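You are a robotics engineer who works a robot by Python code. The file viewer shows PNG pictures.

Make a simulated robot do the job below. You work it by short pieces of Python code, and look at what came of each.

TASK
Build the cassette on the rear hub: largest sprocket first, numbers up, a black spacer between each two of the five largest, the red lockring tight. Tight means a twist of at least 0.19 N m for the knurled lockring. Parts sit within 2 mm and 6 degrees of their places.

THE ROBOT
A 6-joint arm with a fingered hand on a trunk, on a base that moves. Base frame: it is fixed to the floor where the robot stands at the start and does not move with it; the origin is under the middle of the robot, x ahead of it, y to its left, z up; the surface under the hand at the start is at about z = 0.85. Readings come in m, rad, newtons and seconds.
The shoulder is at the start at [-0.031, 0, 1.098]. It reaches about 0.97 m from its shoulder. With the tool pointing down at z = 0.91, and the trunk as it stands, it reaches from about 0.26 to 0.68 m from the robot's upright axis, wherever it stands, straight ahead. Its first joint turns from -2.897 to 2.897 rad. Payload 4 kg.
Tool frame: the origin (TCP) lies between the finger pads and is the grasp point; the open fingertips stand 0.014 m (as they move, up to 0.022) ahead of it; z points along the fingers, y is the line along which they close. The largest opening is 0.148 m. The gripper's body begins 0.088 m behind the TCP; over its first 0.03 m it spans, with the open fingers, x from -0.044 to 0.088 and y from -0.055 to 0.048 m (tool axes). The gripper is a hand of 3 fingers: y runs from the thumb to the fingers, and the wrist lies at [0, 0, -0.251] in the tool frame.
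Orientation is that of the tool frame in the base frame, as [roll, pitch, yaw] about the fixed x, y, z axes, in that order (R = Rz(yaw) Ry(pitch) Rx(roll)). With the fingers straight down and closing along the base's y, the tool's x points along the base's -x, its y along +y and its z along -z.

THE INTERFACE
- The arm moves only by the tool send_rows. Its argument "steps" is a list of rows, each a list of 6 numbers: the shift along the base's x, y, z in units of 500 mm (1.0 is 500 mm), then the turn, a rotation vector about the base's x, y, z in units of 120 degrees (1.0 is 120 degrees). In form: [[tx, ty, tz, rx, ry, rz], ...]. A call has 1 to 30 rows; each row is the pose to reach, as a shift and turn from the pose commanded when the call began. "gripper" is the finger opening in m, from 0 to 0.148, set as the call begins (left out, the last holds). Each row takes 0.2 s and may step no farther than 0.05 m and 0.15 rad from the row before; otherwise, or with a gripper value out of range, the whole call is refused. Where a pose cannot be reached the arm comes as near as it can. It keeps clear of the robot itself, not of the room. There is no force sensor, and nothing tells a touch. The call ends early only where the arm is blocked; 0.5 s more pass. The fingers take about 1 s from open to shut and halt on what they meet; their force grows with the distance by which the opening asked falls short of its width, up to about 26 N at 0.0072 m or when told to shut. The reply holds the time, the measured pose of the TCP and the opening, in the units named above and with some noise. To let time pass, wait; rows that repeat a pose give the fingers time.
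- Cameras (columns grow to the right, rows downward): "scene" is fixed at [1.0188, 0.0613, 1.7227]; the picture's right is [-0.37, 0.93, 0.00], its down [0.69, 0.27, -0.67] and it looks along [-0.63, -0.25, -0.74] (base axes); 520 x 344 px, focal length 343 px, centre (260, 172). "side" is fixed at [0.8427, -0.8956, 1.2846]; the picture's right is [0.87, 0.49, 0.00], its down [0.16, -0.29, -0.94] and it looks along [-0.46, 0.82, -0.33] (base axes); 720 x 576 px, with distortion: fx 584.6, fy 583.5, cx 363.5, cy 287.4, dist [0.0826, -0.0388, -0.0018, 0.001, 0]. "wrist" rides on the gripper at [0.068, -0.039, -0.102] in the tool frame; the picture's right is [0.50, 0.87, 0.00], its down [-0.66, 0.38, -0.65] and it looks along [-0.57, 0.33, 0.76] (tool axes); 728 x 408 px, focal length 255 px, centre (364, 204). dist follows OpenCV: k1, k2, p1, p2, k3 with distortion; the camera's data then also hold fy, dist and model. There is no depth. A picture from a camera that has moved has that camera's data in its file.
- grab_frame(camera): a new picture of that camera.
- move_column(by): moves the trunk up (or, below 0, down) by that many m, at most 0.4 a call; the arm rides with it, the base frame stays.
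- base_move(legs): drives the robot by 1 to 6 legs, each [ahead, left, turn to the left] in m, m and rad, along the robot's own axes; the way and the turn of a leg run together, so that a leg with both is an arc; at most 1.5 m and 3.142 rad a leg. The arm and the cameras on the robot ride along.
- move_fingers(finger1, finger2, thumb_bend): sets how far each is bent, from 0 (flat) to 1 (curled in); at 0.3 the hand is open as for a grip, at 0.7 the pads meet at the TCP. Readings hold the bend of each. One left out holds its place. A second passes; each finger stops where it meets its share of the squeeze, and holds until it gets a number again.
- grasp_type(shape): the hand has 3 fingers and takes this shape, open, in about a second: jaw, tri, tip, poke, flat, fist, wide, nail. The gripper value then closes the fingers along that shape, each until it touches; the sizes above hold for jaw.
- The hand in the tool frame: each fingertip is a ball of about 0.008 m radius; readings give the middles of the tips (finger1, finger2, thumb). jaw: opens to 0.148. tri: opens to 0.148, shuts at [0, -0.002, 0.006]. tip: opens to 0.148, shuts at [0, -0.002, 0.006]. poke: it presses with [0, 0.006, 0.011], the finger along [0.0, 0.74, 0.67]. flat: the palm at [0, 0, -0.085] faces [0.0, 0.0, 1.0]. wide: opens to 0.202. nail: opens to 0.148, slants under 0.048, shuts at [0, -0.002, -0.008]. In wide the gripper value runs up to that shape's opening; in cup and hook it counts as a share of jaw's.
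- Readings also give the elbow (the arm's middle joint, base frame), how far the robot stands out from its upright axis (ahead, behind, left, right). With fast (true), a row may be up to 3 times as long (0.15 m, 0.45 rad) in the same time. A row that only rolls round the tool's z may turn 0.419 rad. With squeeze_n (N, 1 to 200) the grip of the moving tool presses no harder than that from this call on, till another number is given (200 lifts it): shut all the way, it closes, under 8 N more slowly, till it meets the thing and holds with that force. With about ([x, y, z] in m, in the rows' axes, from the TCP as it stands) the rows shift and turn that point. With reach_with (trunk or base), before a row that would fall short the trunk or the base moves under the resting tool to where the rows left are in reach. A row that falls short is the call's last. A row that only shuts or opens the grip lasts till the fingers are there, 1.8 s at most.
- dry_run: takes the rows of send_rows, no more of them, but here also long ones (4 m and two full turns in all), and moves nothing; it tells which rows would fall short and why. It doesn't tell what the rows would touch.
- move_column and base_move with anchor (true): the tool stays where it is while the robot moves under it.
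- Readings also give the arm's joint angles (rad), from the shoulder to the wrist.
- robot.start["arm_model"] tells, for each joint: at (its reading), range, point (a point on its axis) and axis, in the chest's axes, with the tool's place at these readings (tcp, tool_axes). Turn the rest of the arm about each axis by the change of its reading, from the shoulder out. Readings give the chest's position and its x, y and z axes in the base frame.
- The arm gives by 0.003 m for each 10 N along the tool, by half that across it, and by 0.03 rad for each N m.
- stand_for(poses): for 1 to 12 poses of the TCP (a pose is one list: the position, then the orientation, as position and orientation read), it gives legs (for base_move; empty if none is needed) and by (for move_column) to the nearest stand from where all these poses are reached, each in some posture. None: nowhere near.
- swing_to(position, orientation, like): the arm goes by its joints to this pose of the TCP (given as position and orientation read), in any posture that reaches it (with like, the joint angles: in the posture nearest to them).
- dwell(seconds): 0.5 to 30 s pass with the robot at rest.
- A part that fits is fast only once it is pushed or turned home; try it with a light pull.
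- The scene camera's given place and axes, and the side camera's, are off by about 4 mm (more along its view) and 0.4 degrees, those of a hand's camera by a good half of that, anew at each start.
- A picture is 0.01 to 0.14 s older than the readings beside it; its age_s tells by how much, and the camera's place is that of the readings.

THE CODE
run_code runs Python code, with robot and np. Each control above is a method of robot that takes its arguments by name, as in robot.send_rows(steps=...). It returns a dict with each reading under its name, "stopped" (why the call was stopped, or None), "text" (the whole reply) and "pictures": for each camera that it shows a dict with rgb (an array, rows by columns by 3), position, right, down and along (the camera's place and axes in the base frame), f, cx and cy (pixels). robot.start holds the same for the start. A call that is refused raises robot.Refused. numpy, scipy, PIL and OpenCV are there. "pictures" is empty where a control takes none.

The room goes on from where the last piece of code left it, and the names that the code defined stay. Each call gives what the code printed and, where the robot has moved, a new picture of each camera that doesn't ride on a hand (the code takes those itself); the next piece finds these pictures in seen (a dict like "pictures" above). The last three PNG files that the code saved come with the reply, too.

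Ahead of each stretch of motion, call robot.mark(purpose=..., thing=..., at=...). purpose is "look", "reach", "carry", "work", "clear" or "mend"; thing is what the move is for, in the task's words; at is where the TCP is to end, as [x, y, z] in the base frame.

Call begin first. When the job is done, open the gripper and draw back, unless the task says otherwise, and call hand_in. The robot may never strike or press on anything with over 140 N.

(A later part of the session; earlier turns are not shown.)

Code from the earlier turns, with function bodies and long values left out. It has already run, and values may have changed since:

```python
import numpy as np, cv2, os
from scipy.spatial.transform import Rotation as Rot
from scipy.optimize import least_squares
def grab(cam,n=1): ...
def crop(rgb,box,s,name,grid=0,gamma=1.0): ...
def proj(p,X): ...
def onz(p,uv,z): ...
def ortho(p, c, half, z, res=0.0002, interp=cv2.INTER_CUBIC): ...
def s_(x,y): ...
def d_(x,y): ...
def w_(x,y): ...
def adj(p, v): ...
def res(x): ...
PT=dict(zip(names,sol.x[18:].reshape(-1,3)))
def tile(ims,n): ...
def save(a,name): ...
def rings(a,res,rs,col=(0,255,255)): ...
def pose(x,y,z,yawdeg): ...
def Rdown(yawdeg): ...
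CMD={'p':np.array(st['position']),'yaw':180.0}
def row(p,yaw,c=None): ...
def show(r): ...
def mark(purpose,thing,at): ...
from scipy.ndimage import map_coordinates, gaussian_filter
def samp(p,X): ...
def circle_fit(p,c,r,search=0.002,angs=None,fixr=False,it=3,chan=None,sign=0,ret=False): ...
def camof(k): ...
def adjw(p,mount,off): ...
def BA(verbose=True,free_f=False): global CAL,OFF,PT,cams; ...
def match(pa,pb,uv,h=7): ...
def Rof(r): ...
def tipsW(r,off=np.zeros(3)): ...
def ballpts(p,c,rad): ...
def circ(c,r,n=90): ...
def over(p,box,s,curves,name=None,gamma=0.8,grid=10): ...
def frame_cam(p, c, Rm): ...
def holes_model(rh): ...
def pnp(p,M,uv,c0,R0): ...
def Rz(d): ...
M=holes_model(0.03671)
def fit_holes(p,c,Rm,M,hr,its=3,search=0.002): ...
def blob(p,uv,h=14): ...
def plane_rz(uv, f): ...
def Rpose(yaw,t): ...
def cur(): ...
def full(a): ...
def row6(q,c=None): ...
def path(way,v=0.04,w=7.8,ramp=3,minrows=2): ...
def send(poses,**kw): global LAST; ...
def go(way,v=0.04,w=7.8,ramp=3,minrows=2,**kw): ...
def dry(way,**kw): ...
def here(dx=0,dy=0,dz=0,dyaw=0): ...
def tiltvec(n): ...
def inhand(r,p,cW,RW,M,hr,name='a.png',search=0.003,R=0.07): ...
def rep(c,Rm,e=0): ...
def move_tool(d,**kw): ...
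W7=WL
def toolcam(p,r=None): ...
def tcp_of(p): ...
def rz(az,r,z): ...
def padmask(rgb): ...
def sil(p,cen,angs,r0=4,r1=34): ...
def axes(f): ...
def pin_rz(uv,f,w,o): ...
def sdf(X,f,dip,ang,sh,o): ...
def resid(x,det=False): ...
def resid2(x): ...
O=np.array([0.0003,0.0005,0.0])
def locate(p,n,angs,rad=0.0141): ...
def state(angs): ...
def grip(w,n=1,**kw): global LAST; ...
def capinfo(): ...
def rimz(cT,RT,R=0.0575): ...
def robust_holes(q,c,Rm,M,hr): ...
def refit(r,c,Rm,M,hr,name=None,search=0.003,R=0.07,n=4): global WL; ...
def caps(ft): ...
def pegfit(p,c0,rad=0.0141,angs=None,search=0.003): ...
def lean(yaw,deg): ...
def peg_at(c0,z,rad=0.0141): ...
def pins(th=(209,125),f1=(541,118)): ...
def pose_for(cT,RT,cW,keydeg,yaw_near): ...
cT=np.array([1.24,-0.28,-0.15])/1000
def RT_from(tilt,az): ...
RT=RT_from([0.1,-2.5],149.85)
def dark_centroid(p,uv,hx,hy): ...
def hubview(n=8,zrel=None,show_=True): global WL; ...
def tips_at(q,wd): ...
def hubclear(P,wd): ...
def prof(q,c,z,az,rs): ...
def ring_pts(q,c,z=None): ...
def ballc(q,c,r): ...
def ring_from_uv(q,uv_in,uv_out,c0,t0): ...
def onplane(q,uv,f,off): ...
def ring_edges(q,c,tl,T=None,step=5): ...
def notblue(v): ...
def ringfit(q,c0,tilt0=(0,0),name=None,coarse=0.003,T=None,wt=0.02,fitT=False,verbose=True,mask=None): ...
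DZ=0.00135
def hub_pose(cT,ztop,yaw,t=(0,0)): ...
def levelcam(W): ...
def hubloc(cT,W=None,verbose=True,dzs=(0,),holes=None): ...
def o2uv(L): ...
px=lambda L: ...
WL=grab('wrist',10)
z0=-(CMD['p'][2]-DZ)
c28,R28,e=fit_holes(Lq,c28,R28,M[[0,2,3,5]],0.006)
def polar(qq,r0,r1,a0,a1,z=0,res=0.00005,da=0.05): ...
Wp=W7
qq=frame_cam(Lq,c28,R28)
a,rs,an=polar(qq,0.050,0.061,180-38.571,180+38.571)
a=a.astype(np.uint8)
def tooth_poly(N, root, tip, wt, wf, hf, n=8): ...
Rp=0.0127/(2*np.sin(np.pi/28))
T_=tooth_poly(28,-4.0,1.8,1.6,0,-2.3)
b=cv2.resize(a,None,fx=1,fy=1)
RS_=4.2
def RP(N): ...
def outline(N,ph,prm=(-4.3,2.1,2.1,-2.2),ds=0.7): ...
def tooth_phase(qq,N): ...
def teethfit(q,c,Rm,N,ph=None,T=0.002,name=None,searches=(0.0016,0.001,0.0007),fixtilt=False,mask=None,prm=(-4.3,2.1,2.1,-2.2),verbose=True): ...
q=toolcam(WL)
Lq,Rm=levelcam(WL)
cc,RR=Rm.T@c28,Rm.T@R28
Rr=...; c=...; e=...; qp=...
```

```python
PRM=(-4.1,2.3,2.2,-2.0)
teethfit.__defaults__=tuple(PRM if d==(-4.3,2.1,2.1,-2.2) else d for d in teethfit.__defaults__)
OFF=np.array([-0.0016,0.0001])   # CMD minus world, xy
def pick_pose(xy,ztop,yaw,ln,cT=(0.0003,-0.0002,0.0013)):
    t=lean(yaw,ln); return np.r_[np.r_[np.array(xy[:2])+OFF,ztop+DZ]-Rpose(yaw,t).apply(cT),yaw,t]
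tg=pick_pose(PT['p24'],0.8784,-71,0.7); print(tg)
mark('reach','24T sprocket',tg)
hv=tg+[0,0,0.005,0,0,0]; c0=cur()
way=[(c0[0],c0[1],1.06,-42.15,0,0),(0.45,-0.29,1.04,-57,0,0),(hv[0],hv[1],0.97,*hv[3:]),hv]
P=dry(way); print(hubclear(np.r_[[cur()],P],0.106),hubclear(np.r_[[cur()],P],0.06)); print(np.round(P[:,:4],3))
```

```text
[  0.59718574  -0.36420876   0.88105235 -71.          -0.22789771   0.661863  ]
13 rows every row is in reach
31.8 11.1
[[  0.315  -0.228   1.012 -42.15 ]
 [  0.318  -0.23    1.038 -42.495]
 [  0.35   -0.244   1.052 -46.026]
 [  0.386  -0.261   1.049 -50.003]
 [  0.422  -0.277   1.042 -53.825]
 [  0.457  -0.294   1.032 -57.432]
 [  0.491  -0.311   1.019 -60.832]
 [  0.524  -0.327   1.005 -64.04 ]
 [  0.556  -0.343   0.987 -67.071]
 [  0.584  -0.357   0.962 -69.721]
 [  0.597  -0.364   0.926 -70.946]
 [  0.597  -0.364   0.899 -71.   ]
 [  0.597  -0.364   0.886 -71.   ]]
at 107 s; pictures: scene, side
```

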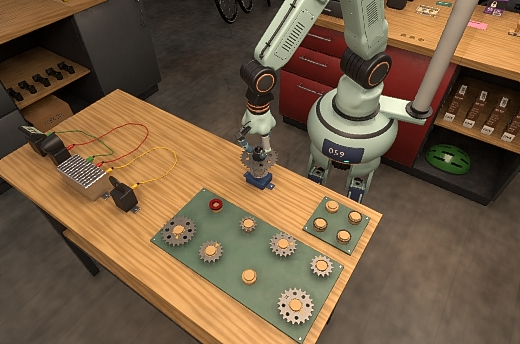

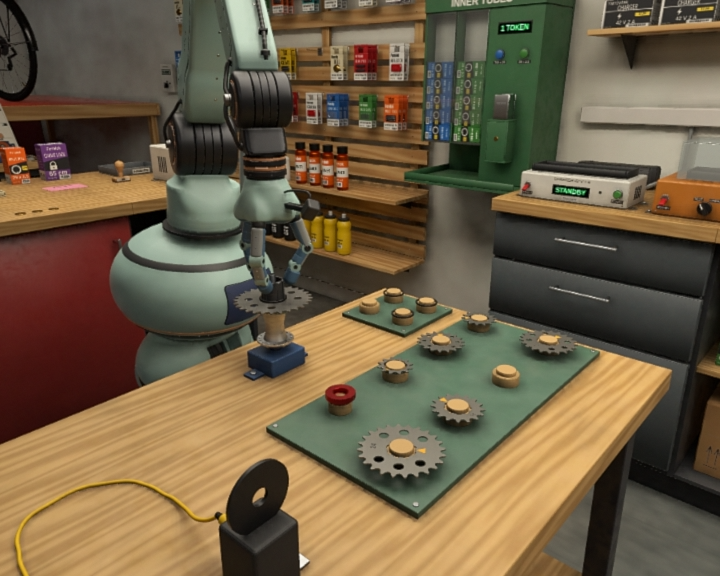

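```python
go(way,gripper=0.108,squeeze_n=10)
def first_fit(xy,ztop,key,N,name='a.png',T=0.002):
    global WL
    WL=grab('wrist',10); q=toolcam(WL); p_,R_=tcp_of(WL)
    pc=np.r_[CMD['p'][:2]-OFF,CMD['p'][2]-DZ]
    c0=R_.T@(np.r_[xy[:2],ztop]-pc); R0=R_.T@Rz(key); rep(c0,R0)
    c,Rr,ph=teethfit(q,c0,R0,N,T=T,searches=(0.0025,0.0016,0.001,0.0007),name=name)
    return c,Rr,ph
cT,RT,ph=first_fit(PT['p24'],0.8784,19,24)
q=toolcam(WL); qq=frame_cam(q,cT,RT)
for m in holes_model(0.03286):
    c_,r_,e=circle_fit(qq,m,0.0058,0.0015); print(round(np.linalg.norm(c_[:2])*1000,2),round(np.degrees(np.arctan2(c_[1],c_[0])),2),round(r_*1000,2),round(e,2))
print(circle_fit(qq,[0,0,0.0036],0.0141,0.002,chan=[1,0,-1],sign=-1))
save(WL['rgb'],'w.png')
```

```text
cmd [0.5972, -0.3642, 0.8861, -71.0, -0.2279, 0.6619]
{'t': 110.0, 'position': [0.5992, -0.3637, 0.8859], 'orientation': [3.132, 0.004, -1.236], 'width': 0.1042, 'bend': [0.41, 0.41, 0.43], 'fingertips': [[0.0536, 0.0312, 0.0061], [-0.0525, 0.0312, 0.0061], [0.0006, -0.0621, 0.0055]], 'stopped': None} q [0.53 1.27 0.   0.49 0.04 1.3  2.26] base [-0.0027, 0.0023, -0.004] chest [-0.0439, 0.0009, 1.1547]
in tool: centre mm [ 0.3  -0.25  6.3 ] tilt deg [ 0.02 -0.59] key az -89.75 err 0
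in tool: centre mm [1.75 0.87 6.33] tilt deg [ 0.18 -0.56] key az -89.75 err 0.11
   phase 3.45 n 464
32.71 45.64 5.93 0.07
32.58 90.8 5.91 0.07
32.55 135.92 5.9 0.06
32.73 -133.82 5.87 0.05
32.84 -88.89 5.9 0.04
32.83 -44.06 5.9 0.04
(array([0.00016469, 0.00002425, 0.0036    ]), np.float64(0.014004729260963803), 0.06451816295297529)
at 110 s; pictures: scene, side, a.png, w.png
```

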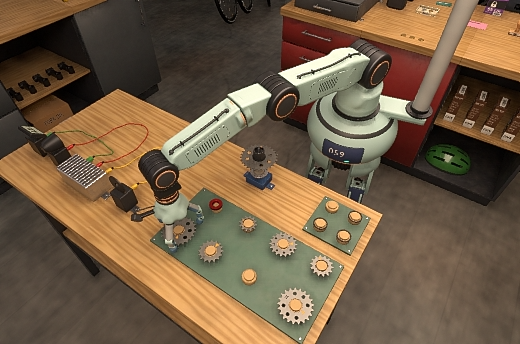

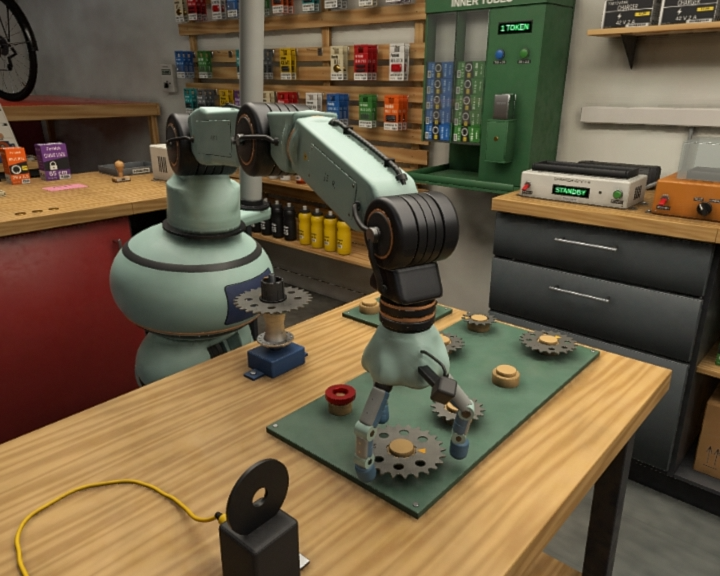

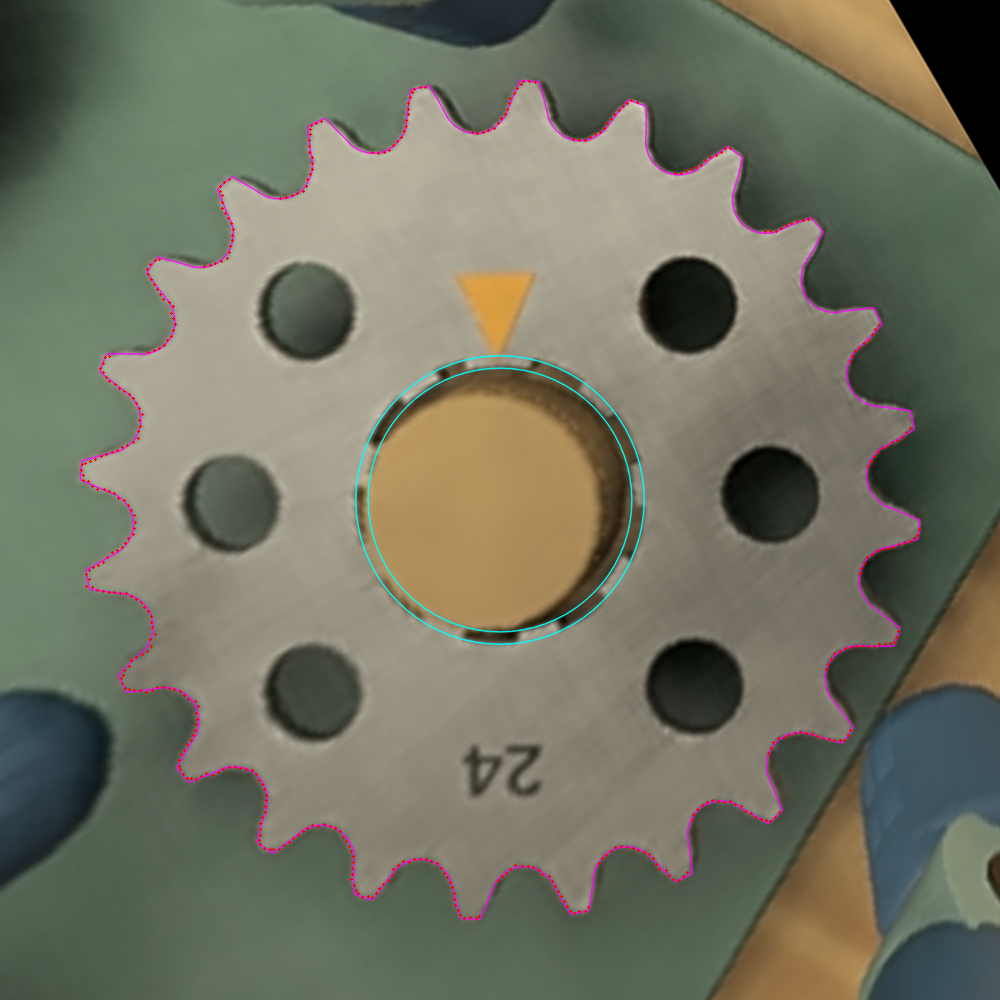

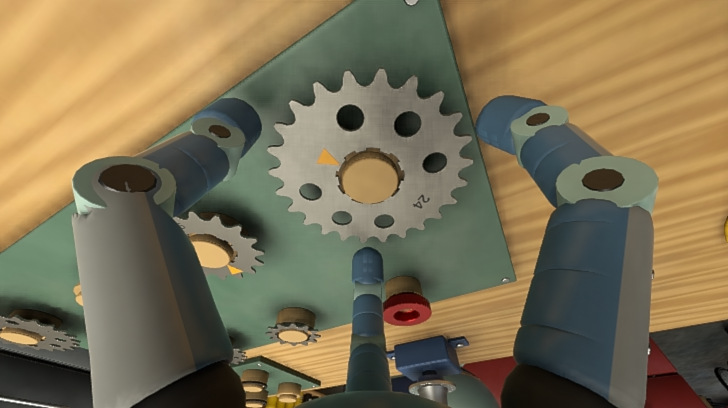

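```python
RT=RT@Rz(0.95); ph-=0.95; M24=holes_model(0.0328)
def approach(cT,target,yaw=None,ln=0,v=0.002):
    # move so that the part's centre comes to 'target' in the tool
    yaw=CMD['yaw'] if yaw is None else yaw; t=lean(yaw,ln)
    cw=CMD['p']+Rpose(CMD['yaw'],CMD['t']).apply(cT); R0=Rpose(CMD['yaw'],CMD['t'])
    go([np.r_[cw-Rpose(yaw,t).apply(target),yaw,t]],v=v,w=1.5,ramp=2)
    return (Rpose(yaw,t).inv()*R0).as_matrix()
dR=approach(cT+[0,0,0.0002],np.array([0.0005,-0.0001,0.00135]),-67.55,0.7)
WL=grab('wrist',10); q=toolcam(WL)
cT,RT,ph=teethfit(q,[0.0005,-0.0001,0.0013],dR@RT,24,ph,name='a.png'); print(rimz(cT,RT,0.0487))
c2,R2,e=fit_holes(q,cT,RT,M24,0.0059); rep(c2,R2,e); print(rimz(c2,R2,0.0487))
```

```text
cmd [0.5966, -0.3657, 0.8809, -67.55, -0.2673, 0.6469]
{'t': 111.1, 'position': [0.5983, -0.368, 0.8802], 'orientation': [3.132, 0.002, -1.178], 'width': 0.1042, 'bend': [0.41, 0.41, 0.43], 'fingertips': [[0.0536, 0.0312, 0.0061], [-0.0525, 0.0312, 0.0061], [0.0006, -0.0621, 0.0055]], 'stopped': None} q [0.54 1.28 0.   0.49 0.04 1.29 2.2 ] base [-0.0027, 0.0023, -0.004] chest [-0.044, 0.0008, 1.1547]
in tool: centre mm [-0.16 -1.64  1.08] tilt deg [ 0.11 -0.59] key az -87.25 err 0.1
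   phase 2.7 n 461
[1.2 1.4 0.6]
in tool: centre mm [-0.32 -1.58  1.44] tilt deg [ 0.15 -0.49] key az -87.48 err 0.02
[1.5 1.8 1. ]
at 111 s; pictures: scene, side, a.png
```

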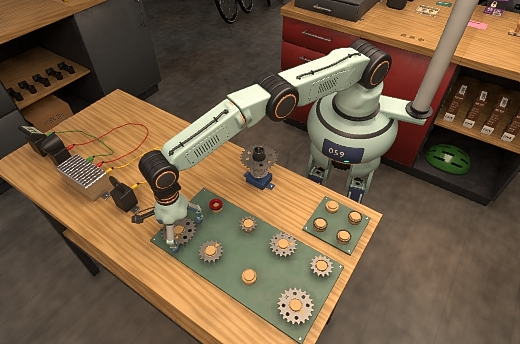

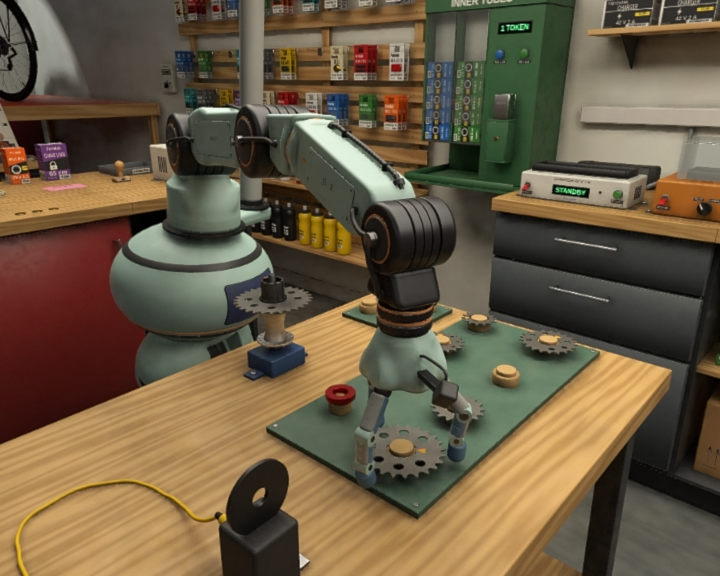

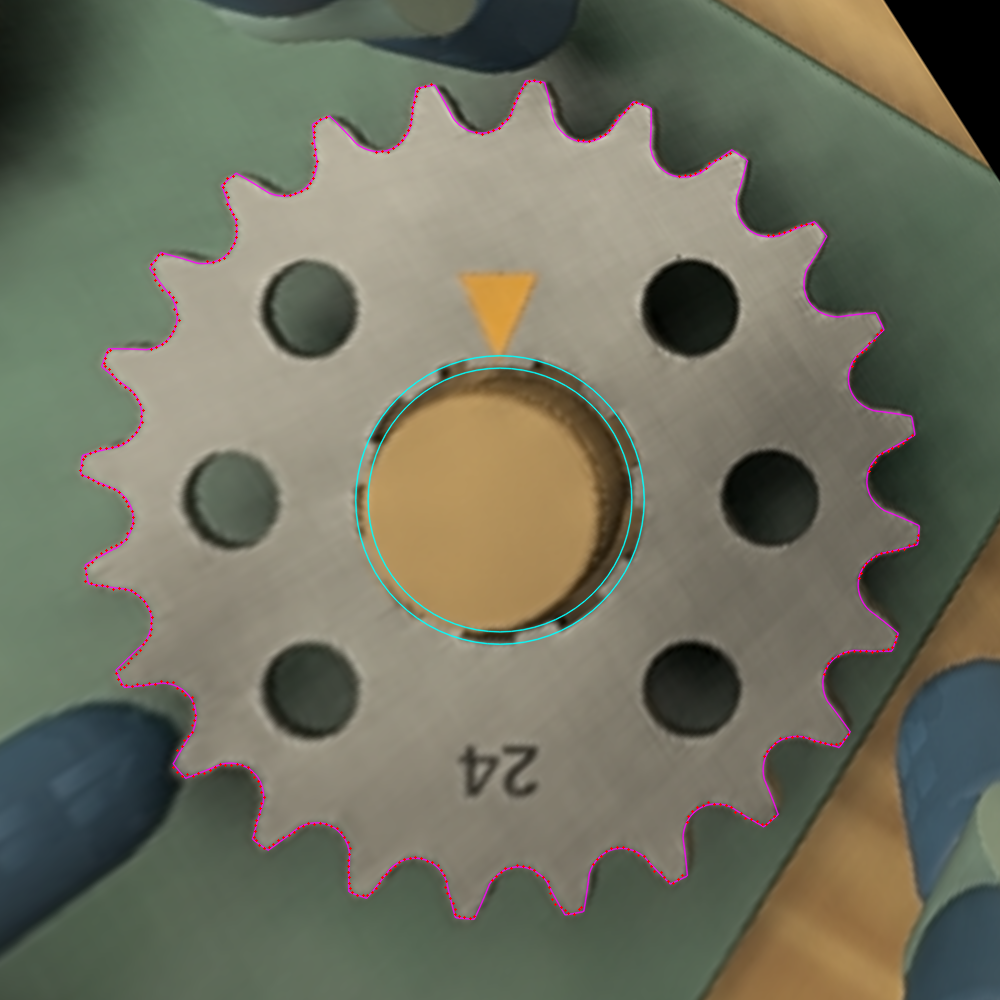

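```python
def check(N,Mh=None,hr=None,name='a.png',T=0.002,n=8):
    global WL,cT,RT,ph
    WL=grab('wrist',n); q=toolcam(WL)
    cT,RT,ph2=teethfit(q,cT,RT,N,ph,name=name,T=T,searches=(0.002,0.0013,0.0008,0.0007)); RT=RT@Rz(ph2-ph); print('   rim z',rimz(cT,RT,RP(N)))
    if Mh is not None:
        c2,R2,e=fit_holes(q,cT,RT,Mh,hr,search=0.0015); rep(c2,R2,e); print('   rim z',rimz(c2,R2,RP(N)))
grip(0.088,squeeze_n=7)
cT=cT+[0.0004,0.001,0]; check(24,M24,0.0059)
```

```text
{'t': 111.9, 'position': [0.5983, -0.3679, 0.8803], 'orientation': [3.132, 0.0, -1.178], 'width': 0.0977, 'bend': [0.44, 0.44, 0.44], 'fingertips': [[0.0479, 0.0261, 0.0068], [-0.0491, 0.0281, 0.0058], [0.0006, -0.0573, 0.0054]], 'stopped': None} q [0.54 1.28 0.   0.49 0.04 1.29 2.2 ] base [-0.0027, 0.0023, -0.004] chest [-0.044, 0.0009, 1.1547]
in tool: centre mm [ 0.14 -0.62  1.19] tilt deg [ 0.16 -0.52] key az -87.25 err 0.11
   phase 3.37 n 426
   rim z [1.3 1.5 0.7]
in tool: centre mm [ 0.07 -0.56  1.51] tilt deg [ 0.15 -0.57] key az -88.1 err 0.04
   rim z [1.6 1.9 1. ]
at 112 s; pictures: scene, side, a.png
```

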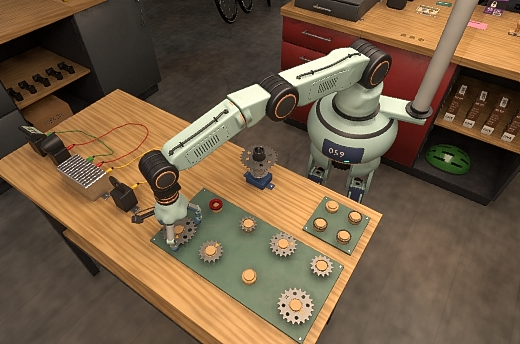

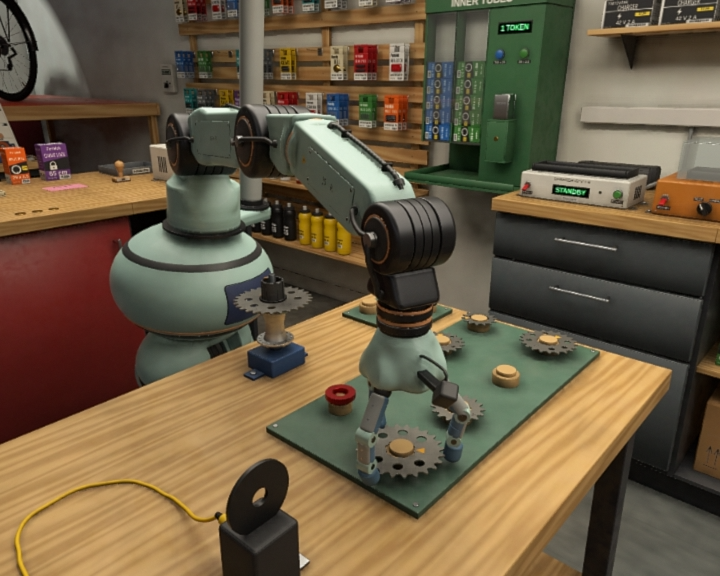

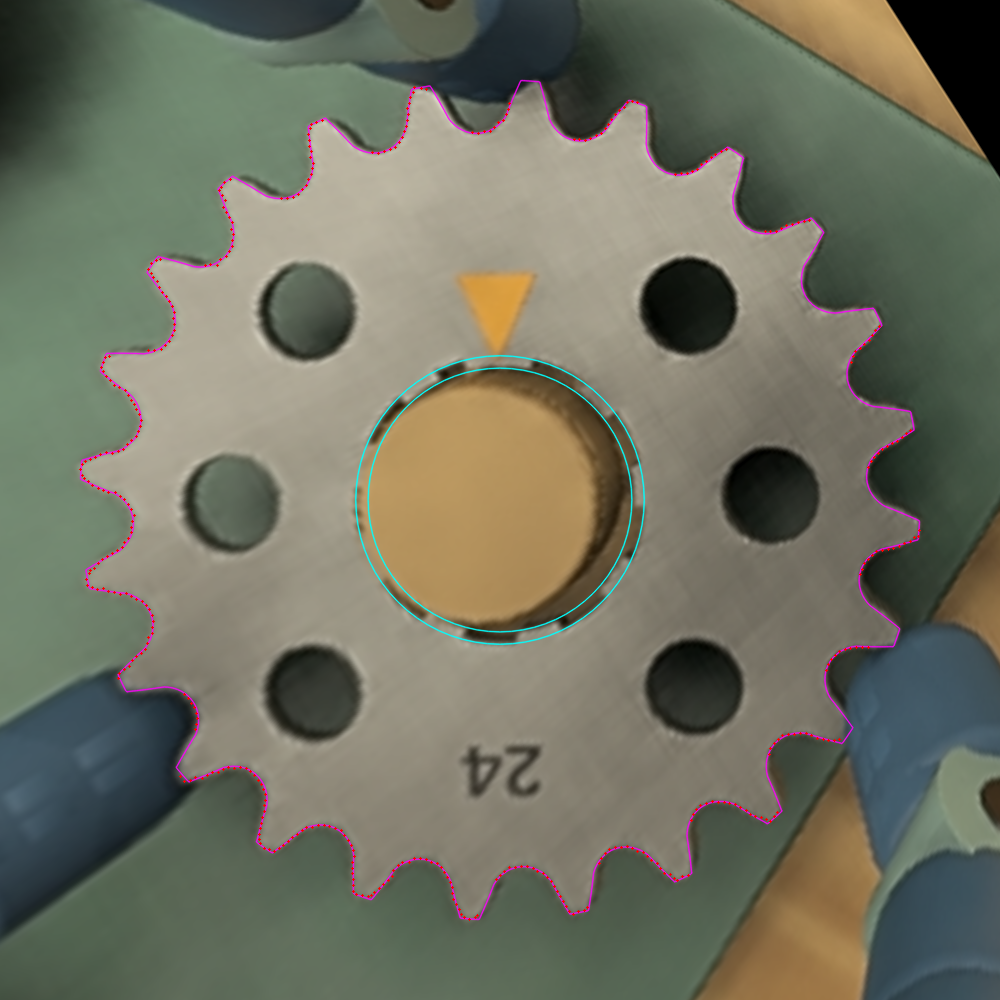

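```python
mark('carry','24T sprocket',[0.3153,-0.2279,0.981])
go([here(dz=0.003)],v=0.001,minrows=4,squeeze_n=200)
check(24,M24,0.0059); print(tcp_of(WL)[0])
```

```text
cmd [0.5966, -0.3657, 0.8839, -67.55, -0.2673, 0.6469]
{'t': 113.2, 'position': [0.5978, -0.3659, 0.8829], 'orientation': [3.132, 0.0, -1.178], 'width': 0.094, 'bend': [0.45, 0.45, 0.45], 'fingertips': [[0.0474, 0.0271, 0.0058], [-0.0477, 0.0279, 0.0066], [-0.0006, -0.0554, 0.0058]], 'stopped': None} q [0.54 1.27 0.   0.5  0.04 1.29 2.2 ] base [-0.0027, 0.0023, -0.004] chest [-0.0439, 0.0008, 1.1547]
in tool: centre mm [ 0.05 -0.43  1.04] tilt deg [ 0.06 -0.63] key az -87.92 err 0.1
   phase 2.9 n 404
   rim z [1.3 1.4 0.5]
in tool: centre mm [-0.08 -0.39  1.4 ] tilt deg [ 0.02 -0.53] key az -88.32 err 0.04
   rim z [1.6 1.6 1. ]
[ 0.59838165 -0.36643461  0.88336228]
at 113 s; pictures: scene, side, a.png
```

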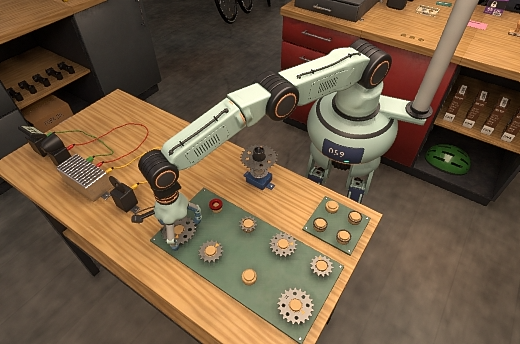

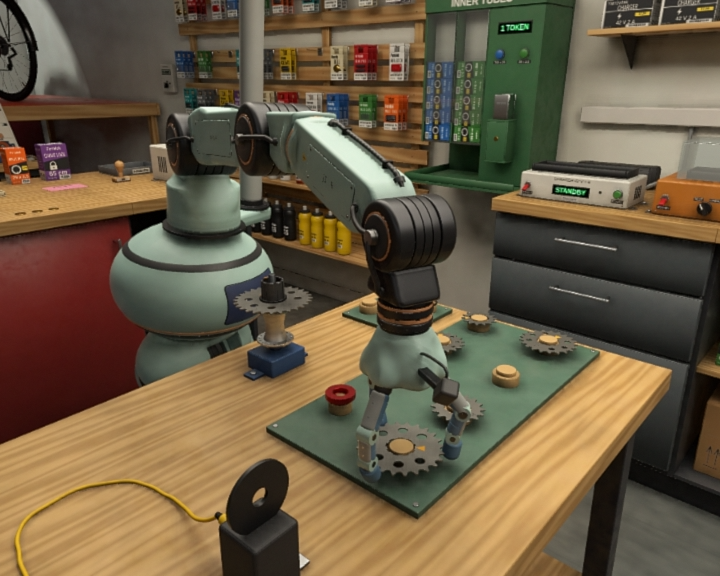

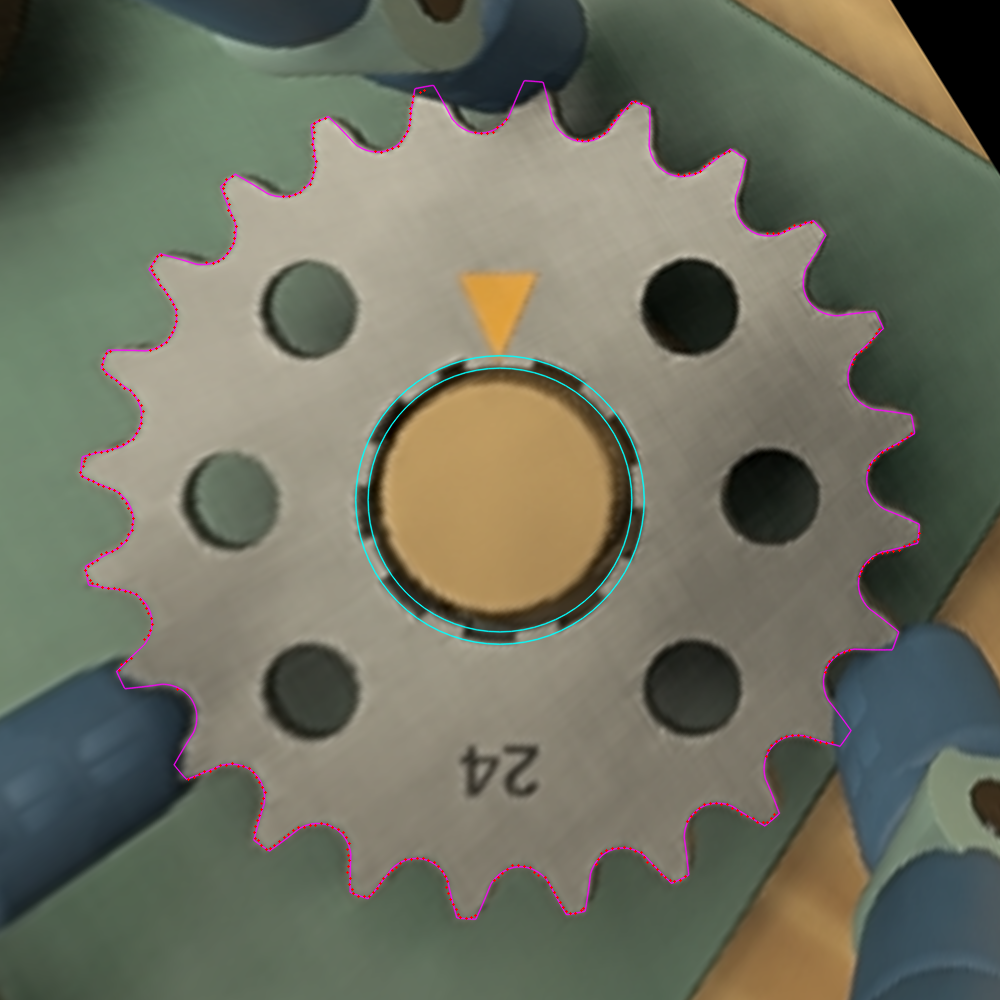

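```python
HO=np.array([0.3154,-0.2278])
cT,RT,e=fit_holes(toolcam(WL),cT,RT,M24,0.0059,search=0.0015); ph=2.5
tg=pose_for(cT-O,RT,np.r_[HO,1.0015+DZ],168.2,80); print(tg)
c0=cur()
way=[(c0[0],c0[1],0.96,*c0[3:]),(0.47,-0.31,1.04,5,0,0),(tg[0],tg[1],1.06,*tg[3:]),tg]
P=dry(way,v=0.03); print(np.round(P[:,:4],3)); print(hubclear(np.r_[[cur()],P],0.094))
go(way,v=0.03)
cP,RP_=cT.copy(),RT.copy()
check(24,M24,0.0059)
hubloc(cP,dzs=(-0.001,0,0.001)); save(WL['rgb'],'w.png')
save(rings(ortho(frame_cam(toolcam(WL),cP,RP_),(0,0),0.025,0,0.00005),0.00005,[0.016,0.0175]),'b.png')
```

```text
[ 0.3163292  -0.22757945  1.00426254 79.8846789  -0.11508491 -0.5175082 ]
24 rows every row is in reach
[[  0.597  -0.366   0.894 -67.55 ]
 [  0.596  -0.366   0.913 -67.428]
 [  0.592  -0.364   0.942 -64.669]
 [  0.579  -0.358   0.963 -57.262]
 [  0.565  -0.352   0.976 -49.633]
 [  0.552  -0.346   0.987 -42.004]
 [  0.539  -0.34    0.997 -34.375]
 [  0.525  -0.334   1.005 -26.747]
 [  0.512  -0.328   1.013 -19.118]
 [  0.498  -0.322   1.02  -11.489]
 [  0.484  -0.315   1.026  -3.86 ]
 [  0.47   -0.308   1.031   3.769]
 [  0.455  -0.301   1.036  11.398]
 [  0.44   -0.293   1.041  19.026]
 [  0.425  -0.286   1.044  26.655]
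 [  0.41   -0.278   1.047  34.284]
 [  0.394  -0.269   1.05   41.913]
 [  0.379  -0.261   1.052  49.542]
 [  0.363  -0.253   1.053  57.171]
 [  0.347  -0.244   1.052  64.8  ]
 [  0.332  -0.236   1.049  72.429]
 [  0.318  -0.228   1.033  79.278]
 [  0.316  -0.228   1.014  79.885]
 [  0.316  -0.228   1.004  79.885]]
29.2
cmd [0.3163, -0.2276, 1.0043, 79.8847, -0.1151, -0.5175]
{'t': 118.4, 'position': [0.3182, -0.2274, 1.0037], 'orientation': [3.134, 0.002, 1.397], 'width': 0.094, 'bend': [0.45, 0.45, 0.45], 'fingertips': [[0.0474, 0.0271, 0.0058], [-0.0477, 0.0279, 0.0066], [-0.0006, -0.0554, 0.0058]], 'stopped': None} q [ 0.62  0.23  0.    2.14  0.1   0.69 -0.52] base [-0.0027, 0.0023, -0.004] chest [-0.0441, 0.001, 1.1547]
in tool: centre mm [ 0.23 -0.38  0.98] tilt deg [ 0.14 -0.56] key az -88.32 err 0.12
   phase 2.57 n 393
   rim z [1.1 1.3 0.5]
in tool: centre mm [ 0.03 -0.31  1.91] tilt deg [ 0.75 -0.55] key az -88.42 err 0.09
   rim z [1.6 2.7 1.4]
dz -0.001 rel. part: axle [ 0.62 -1.8 ] 4.59 0.1 rim [ 0.52 -1.43] 14.37 0.11 holes  part top z 1.0025
dz 0 rel. part: axle [ 0.33 -1.06] 4.55 0.1 rim [ 0.26 -0.75] 14.24 0.11 holes  part top z 1.0015
dz 0.001 rel. part: axle [ 0.05 -0.32] 4.5 0.1 rim [ 0.   -0.08] 14.11 0.11 holes  part top z 1.0005
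at 118 s; pictures: scene, side, a.png, w.png, b.png
```

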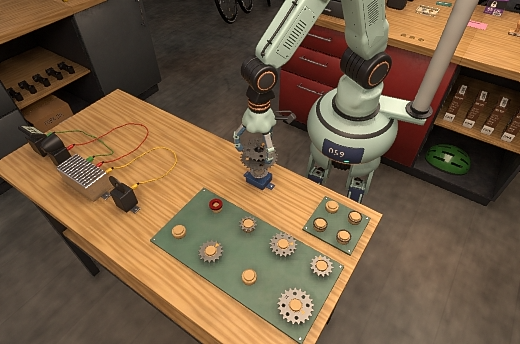

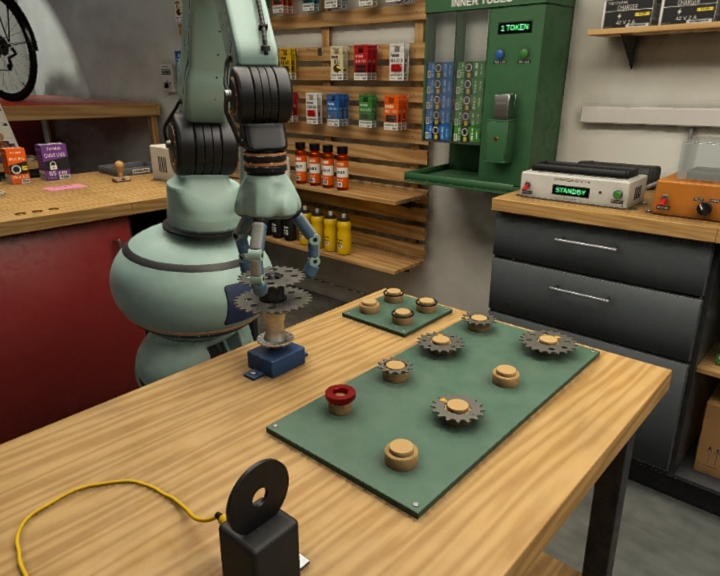

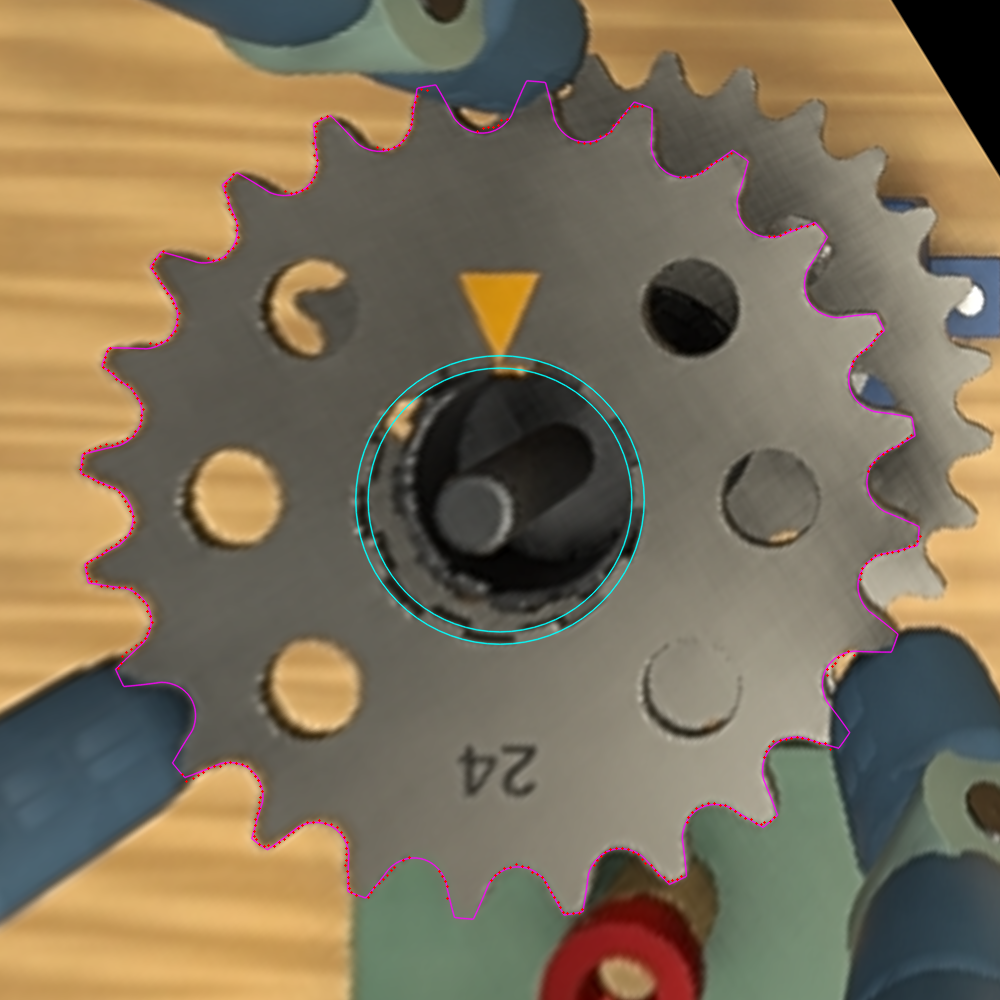

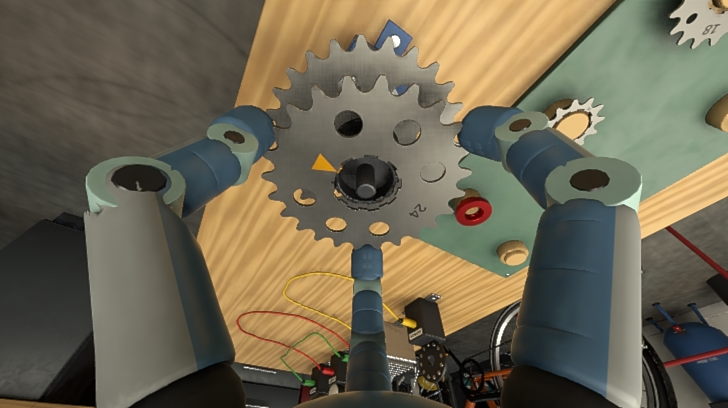

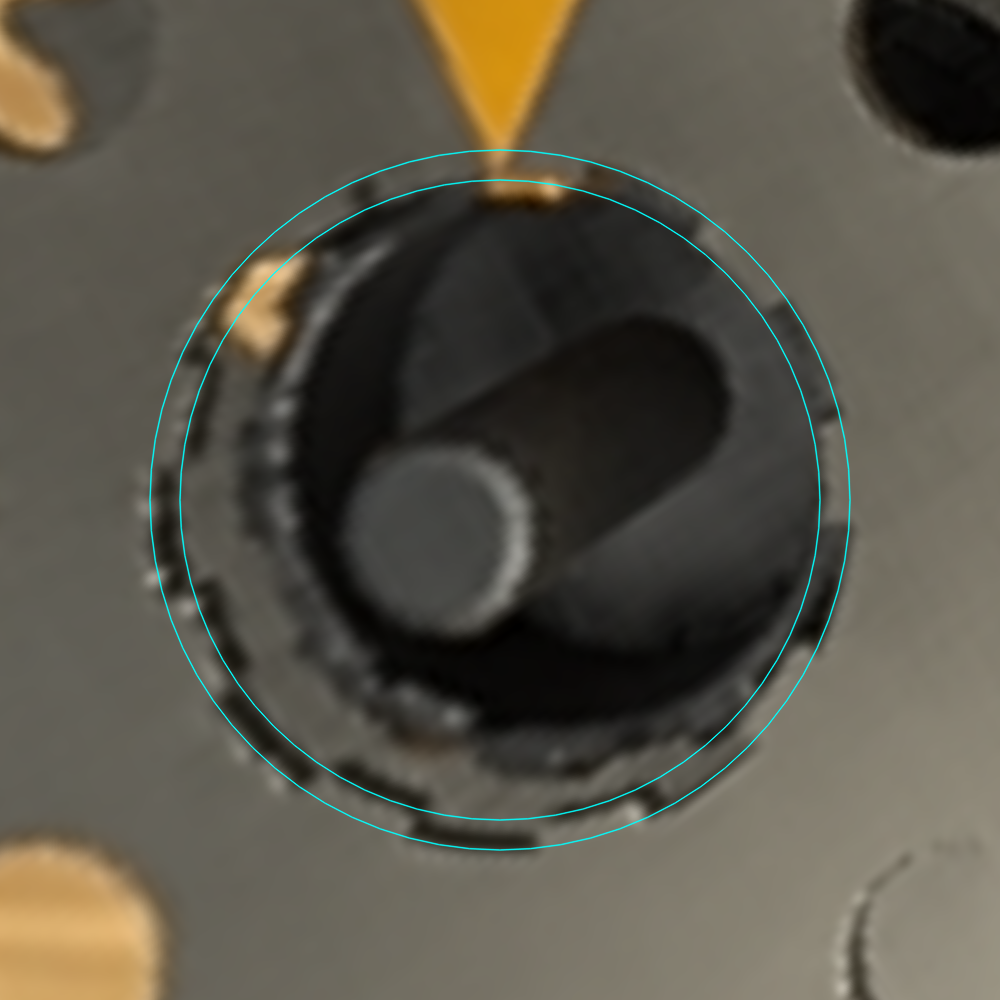

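```python
def low28(W=None,dz=0,half=33,name=None,c0=(0,0)):
    W=WL if W is None else W
    Lq,Rm=levelcam(W); z=0.966-(CMD['p'][2]-DZ)+dz; caz=np.degrees(np.arctan2(*Lq['position'][[1,0]])); c=np.array([*c0[:2],z]); ph=169.6
    for s_ in (0.002,0.0012,0.0007):
        P,Nn=outline(28,ph,PRM); V=Lq['position']-P-c; wall=(V*Nn).sum(1)/V[:,2]*0.002
        k=(wall<0.00025)&(np.abs((np.degrees(np.arctan2(P[:,1],P[:,0]))-caz+180)%360-180)<half); P,Nn=P[k],Nn[k]; rs=np.linspace(-s_,s_,31)
        v=samp(Lq,c+P[:,None]+rs[None,:,None]*Nn[:,None]); G=np.linalg.norm(np.gradient(gaussian_filter(v,(0,1.5,0)),axis=1),axis=2)/(2*s_/30*1000)
        i=G.argmax(1); ok=(i>1)&(i<29)&(G.max(1)>14); w=np.maximum(G-0.7*G.max(1,keepdims=True),0); off=((w*rs).sum(1)/(w.sum(1)+1e-9))[ok]; Nn=Nn[ok]
        s=least_squares(lambda x:(Nn[:,:2]@x-off)*1000,[0,0],loss='cauchy',f_scale=0.15,x_scale=.001); c[:2]+=s.x
    return c,float(np.median(np.abs(s.fun))),int(ok.sum())
Lq,Rm=levelcam(WL); cW=Rm@cP
for dz in (-0.001,0,0.001):
    c,e,n=low28(dz=dz); print(dz,np.round((c-cW)[:2]*1000,2),e,n)
print('key',np.degrees(np.arctan2(*(Rm@RP_)[[1,0],0])),'tilt',np.round(np.degrees((Rm@RP_)[:2,2]),2),tcp_of(WL)[0])
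D=grab('side',10); a=crop(D['rgb'],(225,245,325,325),10,'d.png',10,0.7)
# bore outline of the held sprocket, for scale
qq=frame_cam(toolcam(WL),cP,RP_); a,rs,an=polar(qq,0.013,0.020,-180,180,da=0.25); save(a.astype(np.uint8),'a.png')
```

```text
-0.001 [-0.14 -0.3 ] 0.15866571507038324 78
0 [-0.15 -0.23] 0.14554343352929872 78
0.001 [-0.15 -0.13] 0.11617256025810405 78
key 168.35891078390483 tilt [ 0.13 -0.09] [ 0.31828253 -0.22658472  1.00221764]
at 118 s; pictures: d.png, a.png
```

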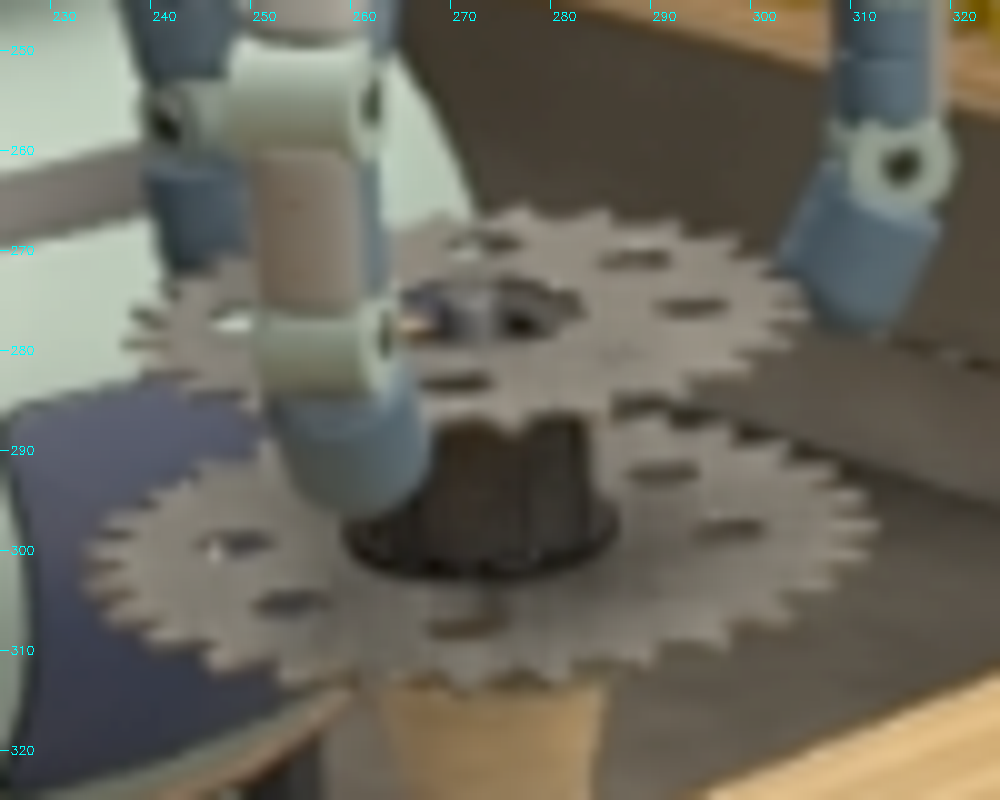

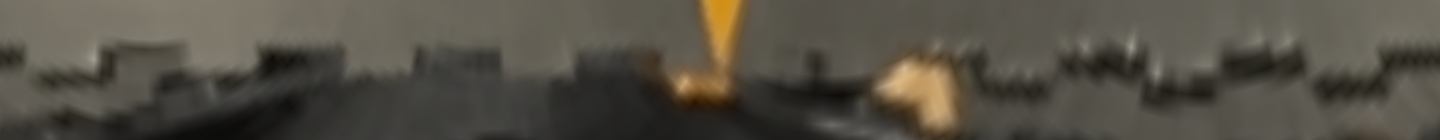

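```python
def hubcheck(c,name='b.png',Rr=None):
    global WL
    WL=grab('wrist',10); Lq,Rm=levelcam(WL); cW=Rm@c
    o=hubloc(c,dzs=(0,0.001)); k,e,n=low28(dz=0.0005,c0=cW); print('28T rel.',np.round((k-cW)[:2]*1000,2),round(e,2),n,'tcp',np.round(tcp_of(WL)[0],4))
    if name: save(rings(ortho(frame_cam(toolcam(WL),c,RT_from((0,0),-30) if Rr is None else Rr),(0,0),0.025,0,0.00005),0.00005,[0.0163,0.0177]),name)
    return o,k-cW
go([here(0,-0.0002,-0.0022)],v=0.0012,ramp=2)
hubcheck(cP,Rr=RP_);
```

```text
cmd [0.3163, -0.2278, 1.0021, 79.8847, -0.1151, -0.5175]
{'t': 119.2, 'position': [0.3184, -0.2282, 1.0016], 'orientation': [3.134, 0.002, 1.395], 'width': 0.094, 'bend': [0.45, 0.45, 0.45], 'fingertips': [[0.0474, 0.0271, 0.0058], [-0.0477, 0.0279, 0.0066], [-0.0006, -0.0554, 0.0058]], 'stopped': None} q [ 0.62  0.23  0.    2.14  0.1   0.68 -0.52] base [-0.0027, 0.0023, -0.004] chest [-0.0439, 0.0009, 1.1547]
dz 0 rel. part: axle [-0.07 -0.83] 4.54 0.14 rim [-0.07 -0.53] 14.3 0.1 holes  part top z 0.9993
dz 0.001 rel. part: axle [-0.36 -0.07] 4.49 0.14 rim [-0.34  0.16] 14.16 0.1 holes  part top z 0.9983
28T rel. [-0.31 -0.03] 0.12 78 tcp [ 0.3181 -0.2284  1.002 ]
at 119 s; pictures: scene, side, b.png
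```

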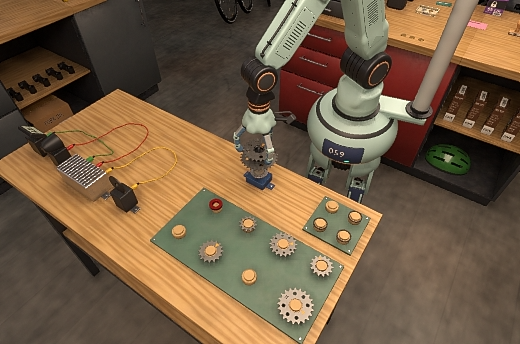

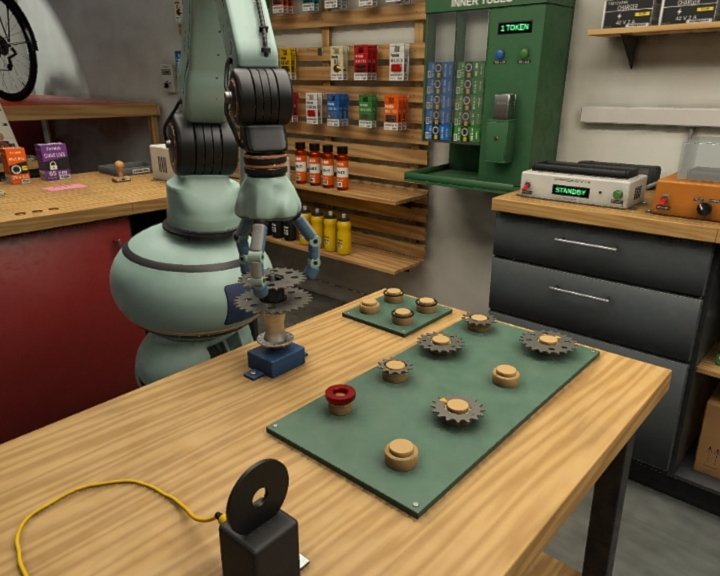

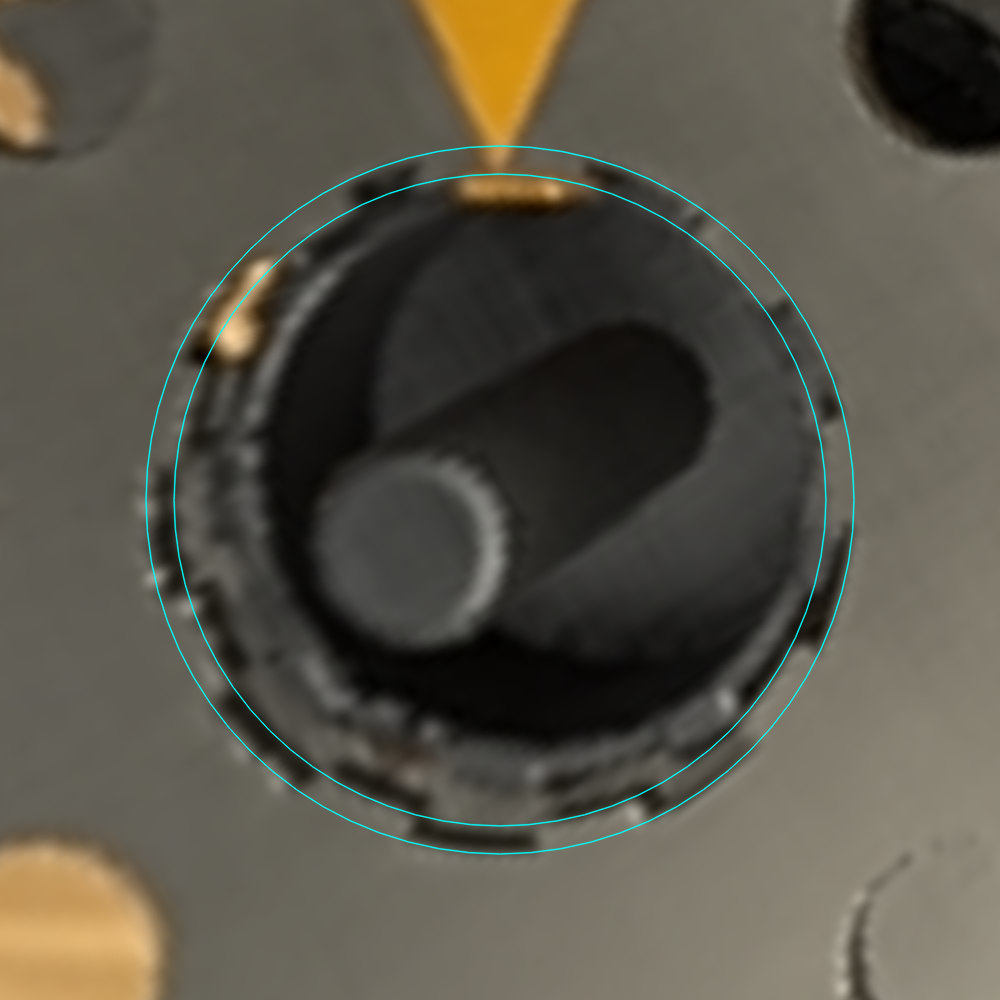

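```python
go([here(-0.0004,0,-0.0005),here(-0.0004,0,-0.003)],v=0.001,ramp=2)
cT,RT=cP.copy(),RP_.copy(); check(24)
hubcheck(cP,Rr=RP_);
```

```text
cmd [0.3159, -0.2278, 0.9991, 79.8847, -0.1151, -0.5175]
{'t': 120.7, 'position': [0.3181, -0.2277, 1.0007], 'orientation': [3.134, 0.002, 1.395], 'width': 0.094, 'bend': [0.45, 0.45, 0.45], 'fingertips': [[0.0474, 0.0271, 0.0058], [-0.0472, 0.0289, 0.0059], [-0.0006, -0.0554, 0.0058]], 'stopped': None} q [ 0.62  0.24  0.    2.14  0.1   0.68 -0.52] base [-0.0027, 0.0023, -0.004] chest [-0.044, 0.0008, 1.1547]
in tool: centre mm [ 0.17 -0.31  0.5 ] tilt deg [ 0.1  -1.44] key az -88.32 err 0.11
   phase 2.78 n 390
   rim z [ 1.   1.2 -0.7]
dz 0 rel. part: axle [-0.08 -0.23] 4.52 0.11 rim [-0.01 -0.05] 14.24 0.09 holes  part top z 0.9963
dz 0.001 rel. part: axle [-0.38  0.55] 4.48 0.11 rim [-0.29  0.65] 14.1 0.09 holes  part top z 0.9953
28T rel. [-0.27  0.17] 0.09 77 tcp [ 0.3181 -0.2285  1.0003]
at 121 s; pictures: scene, side, a.png, b.png
```

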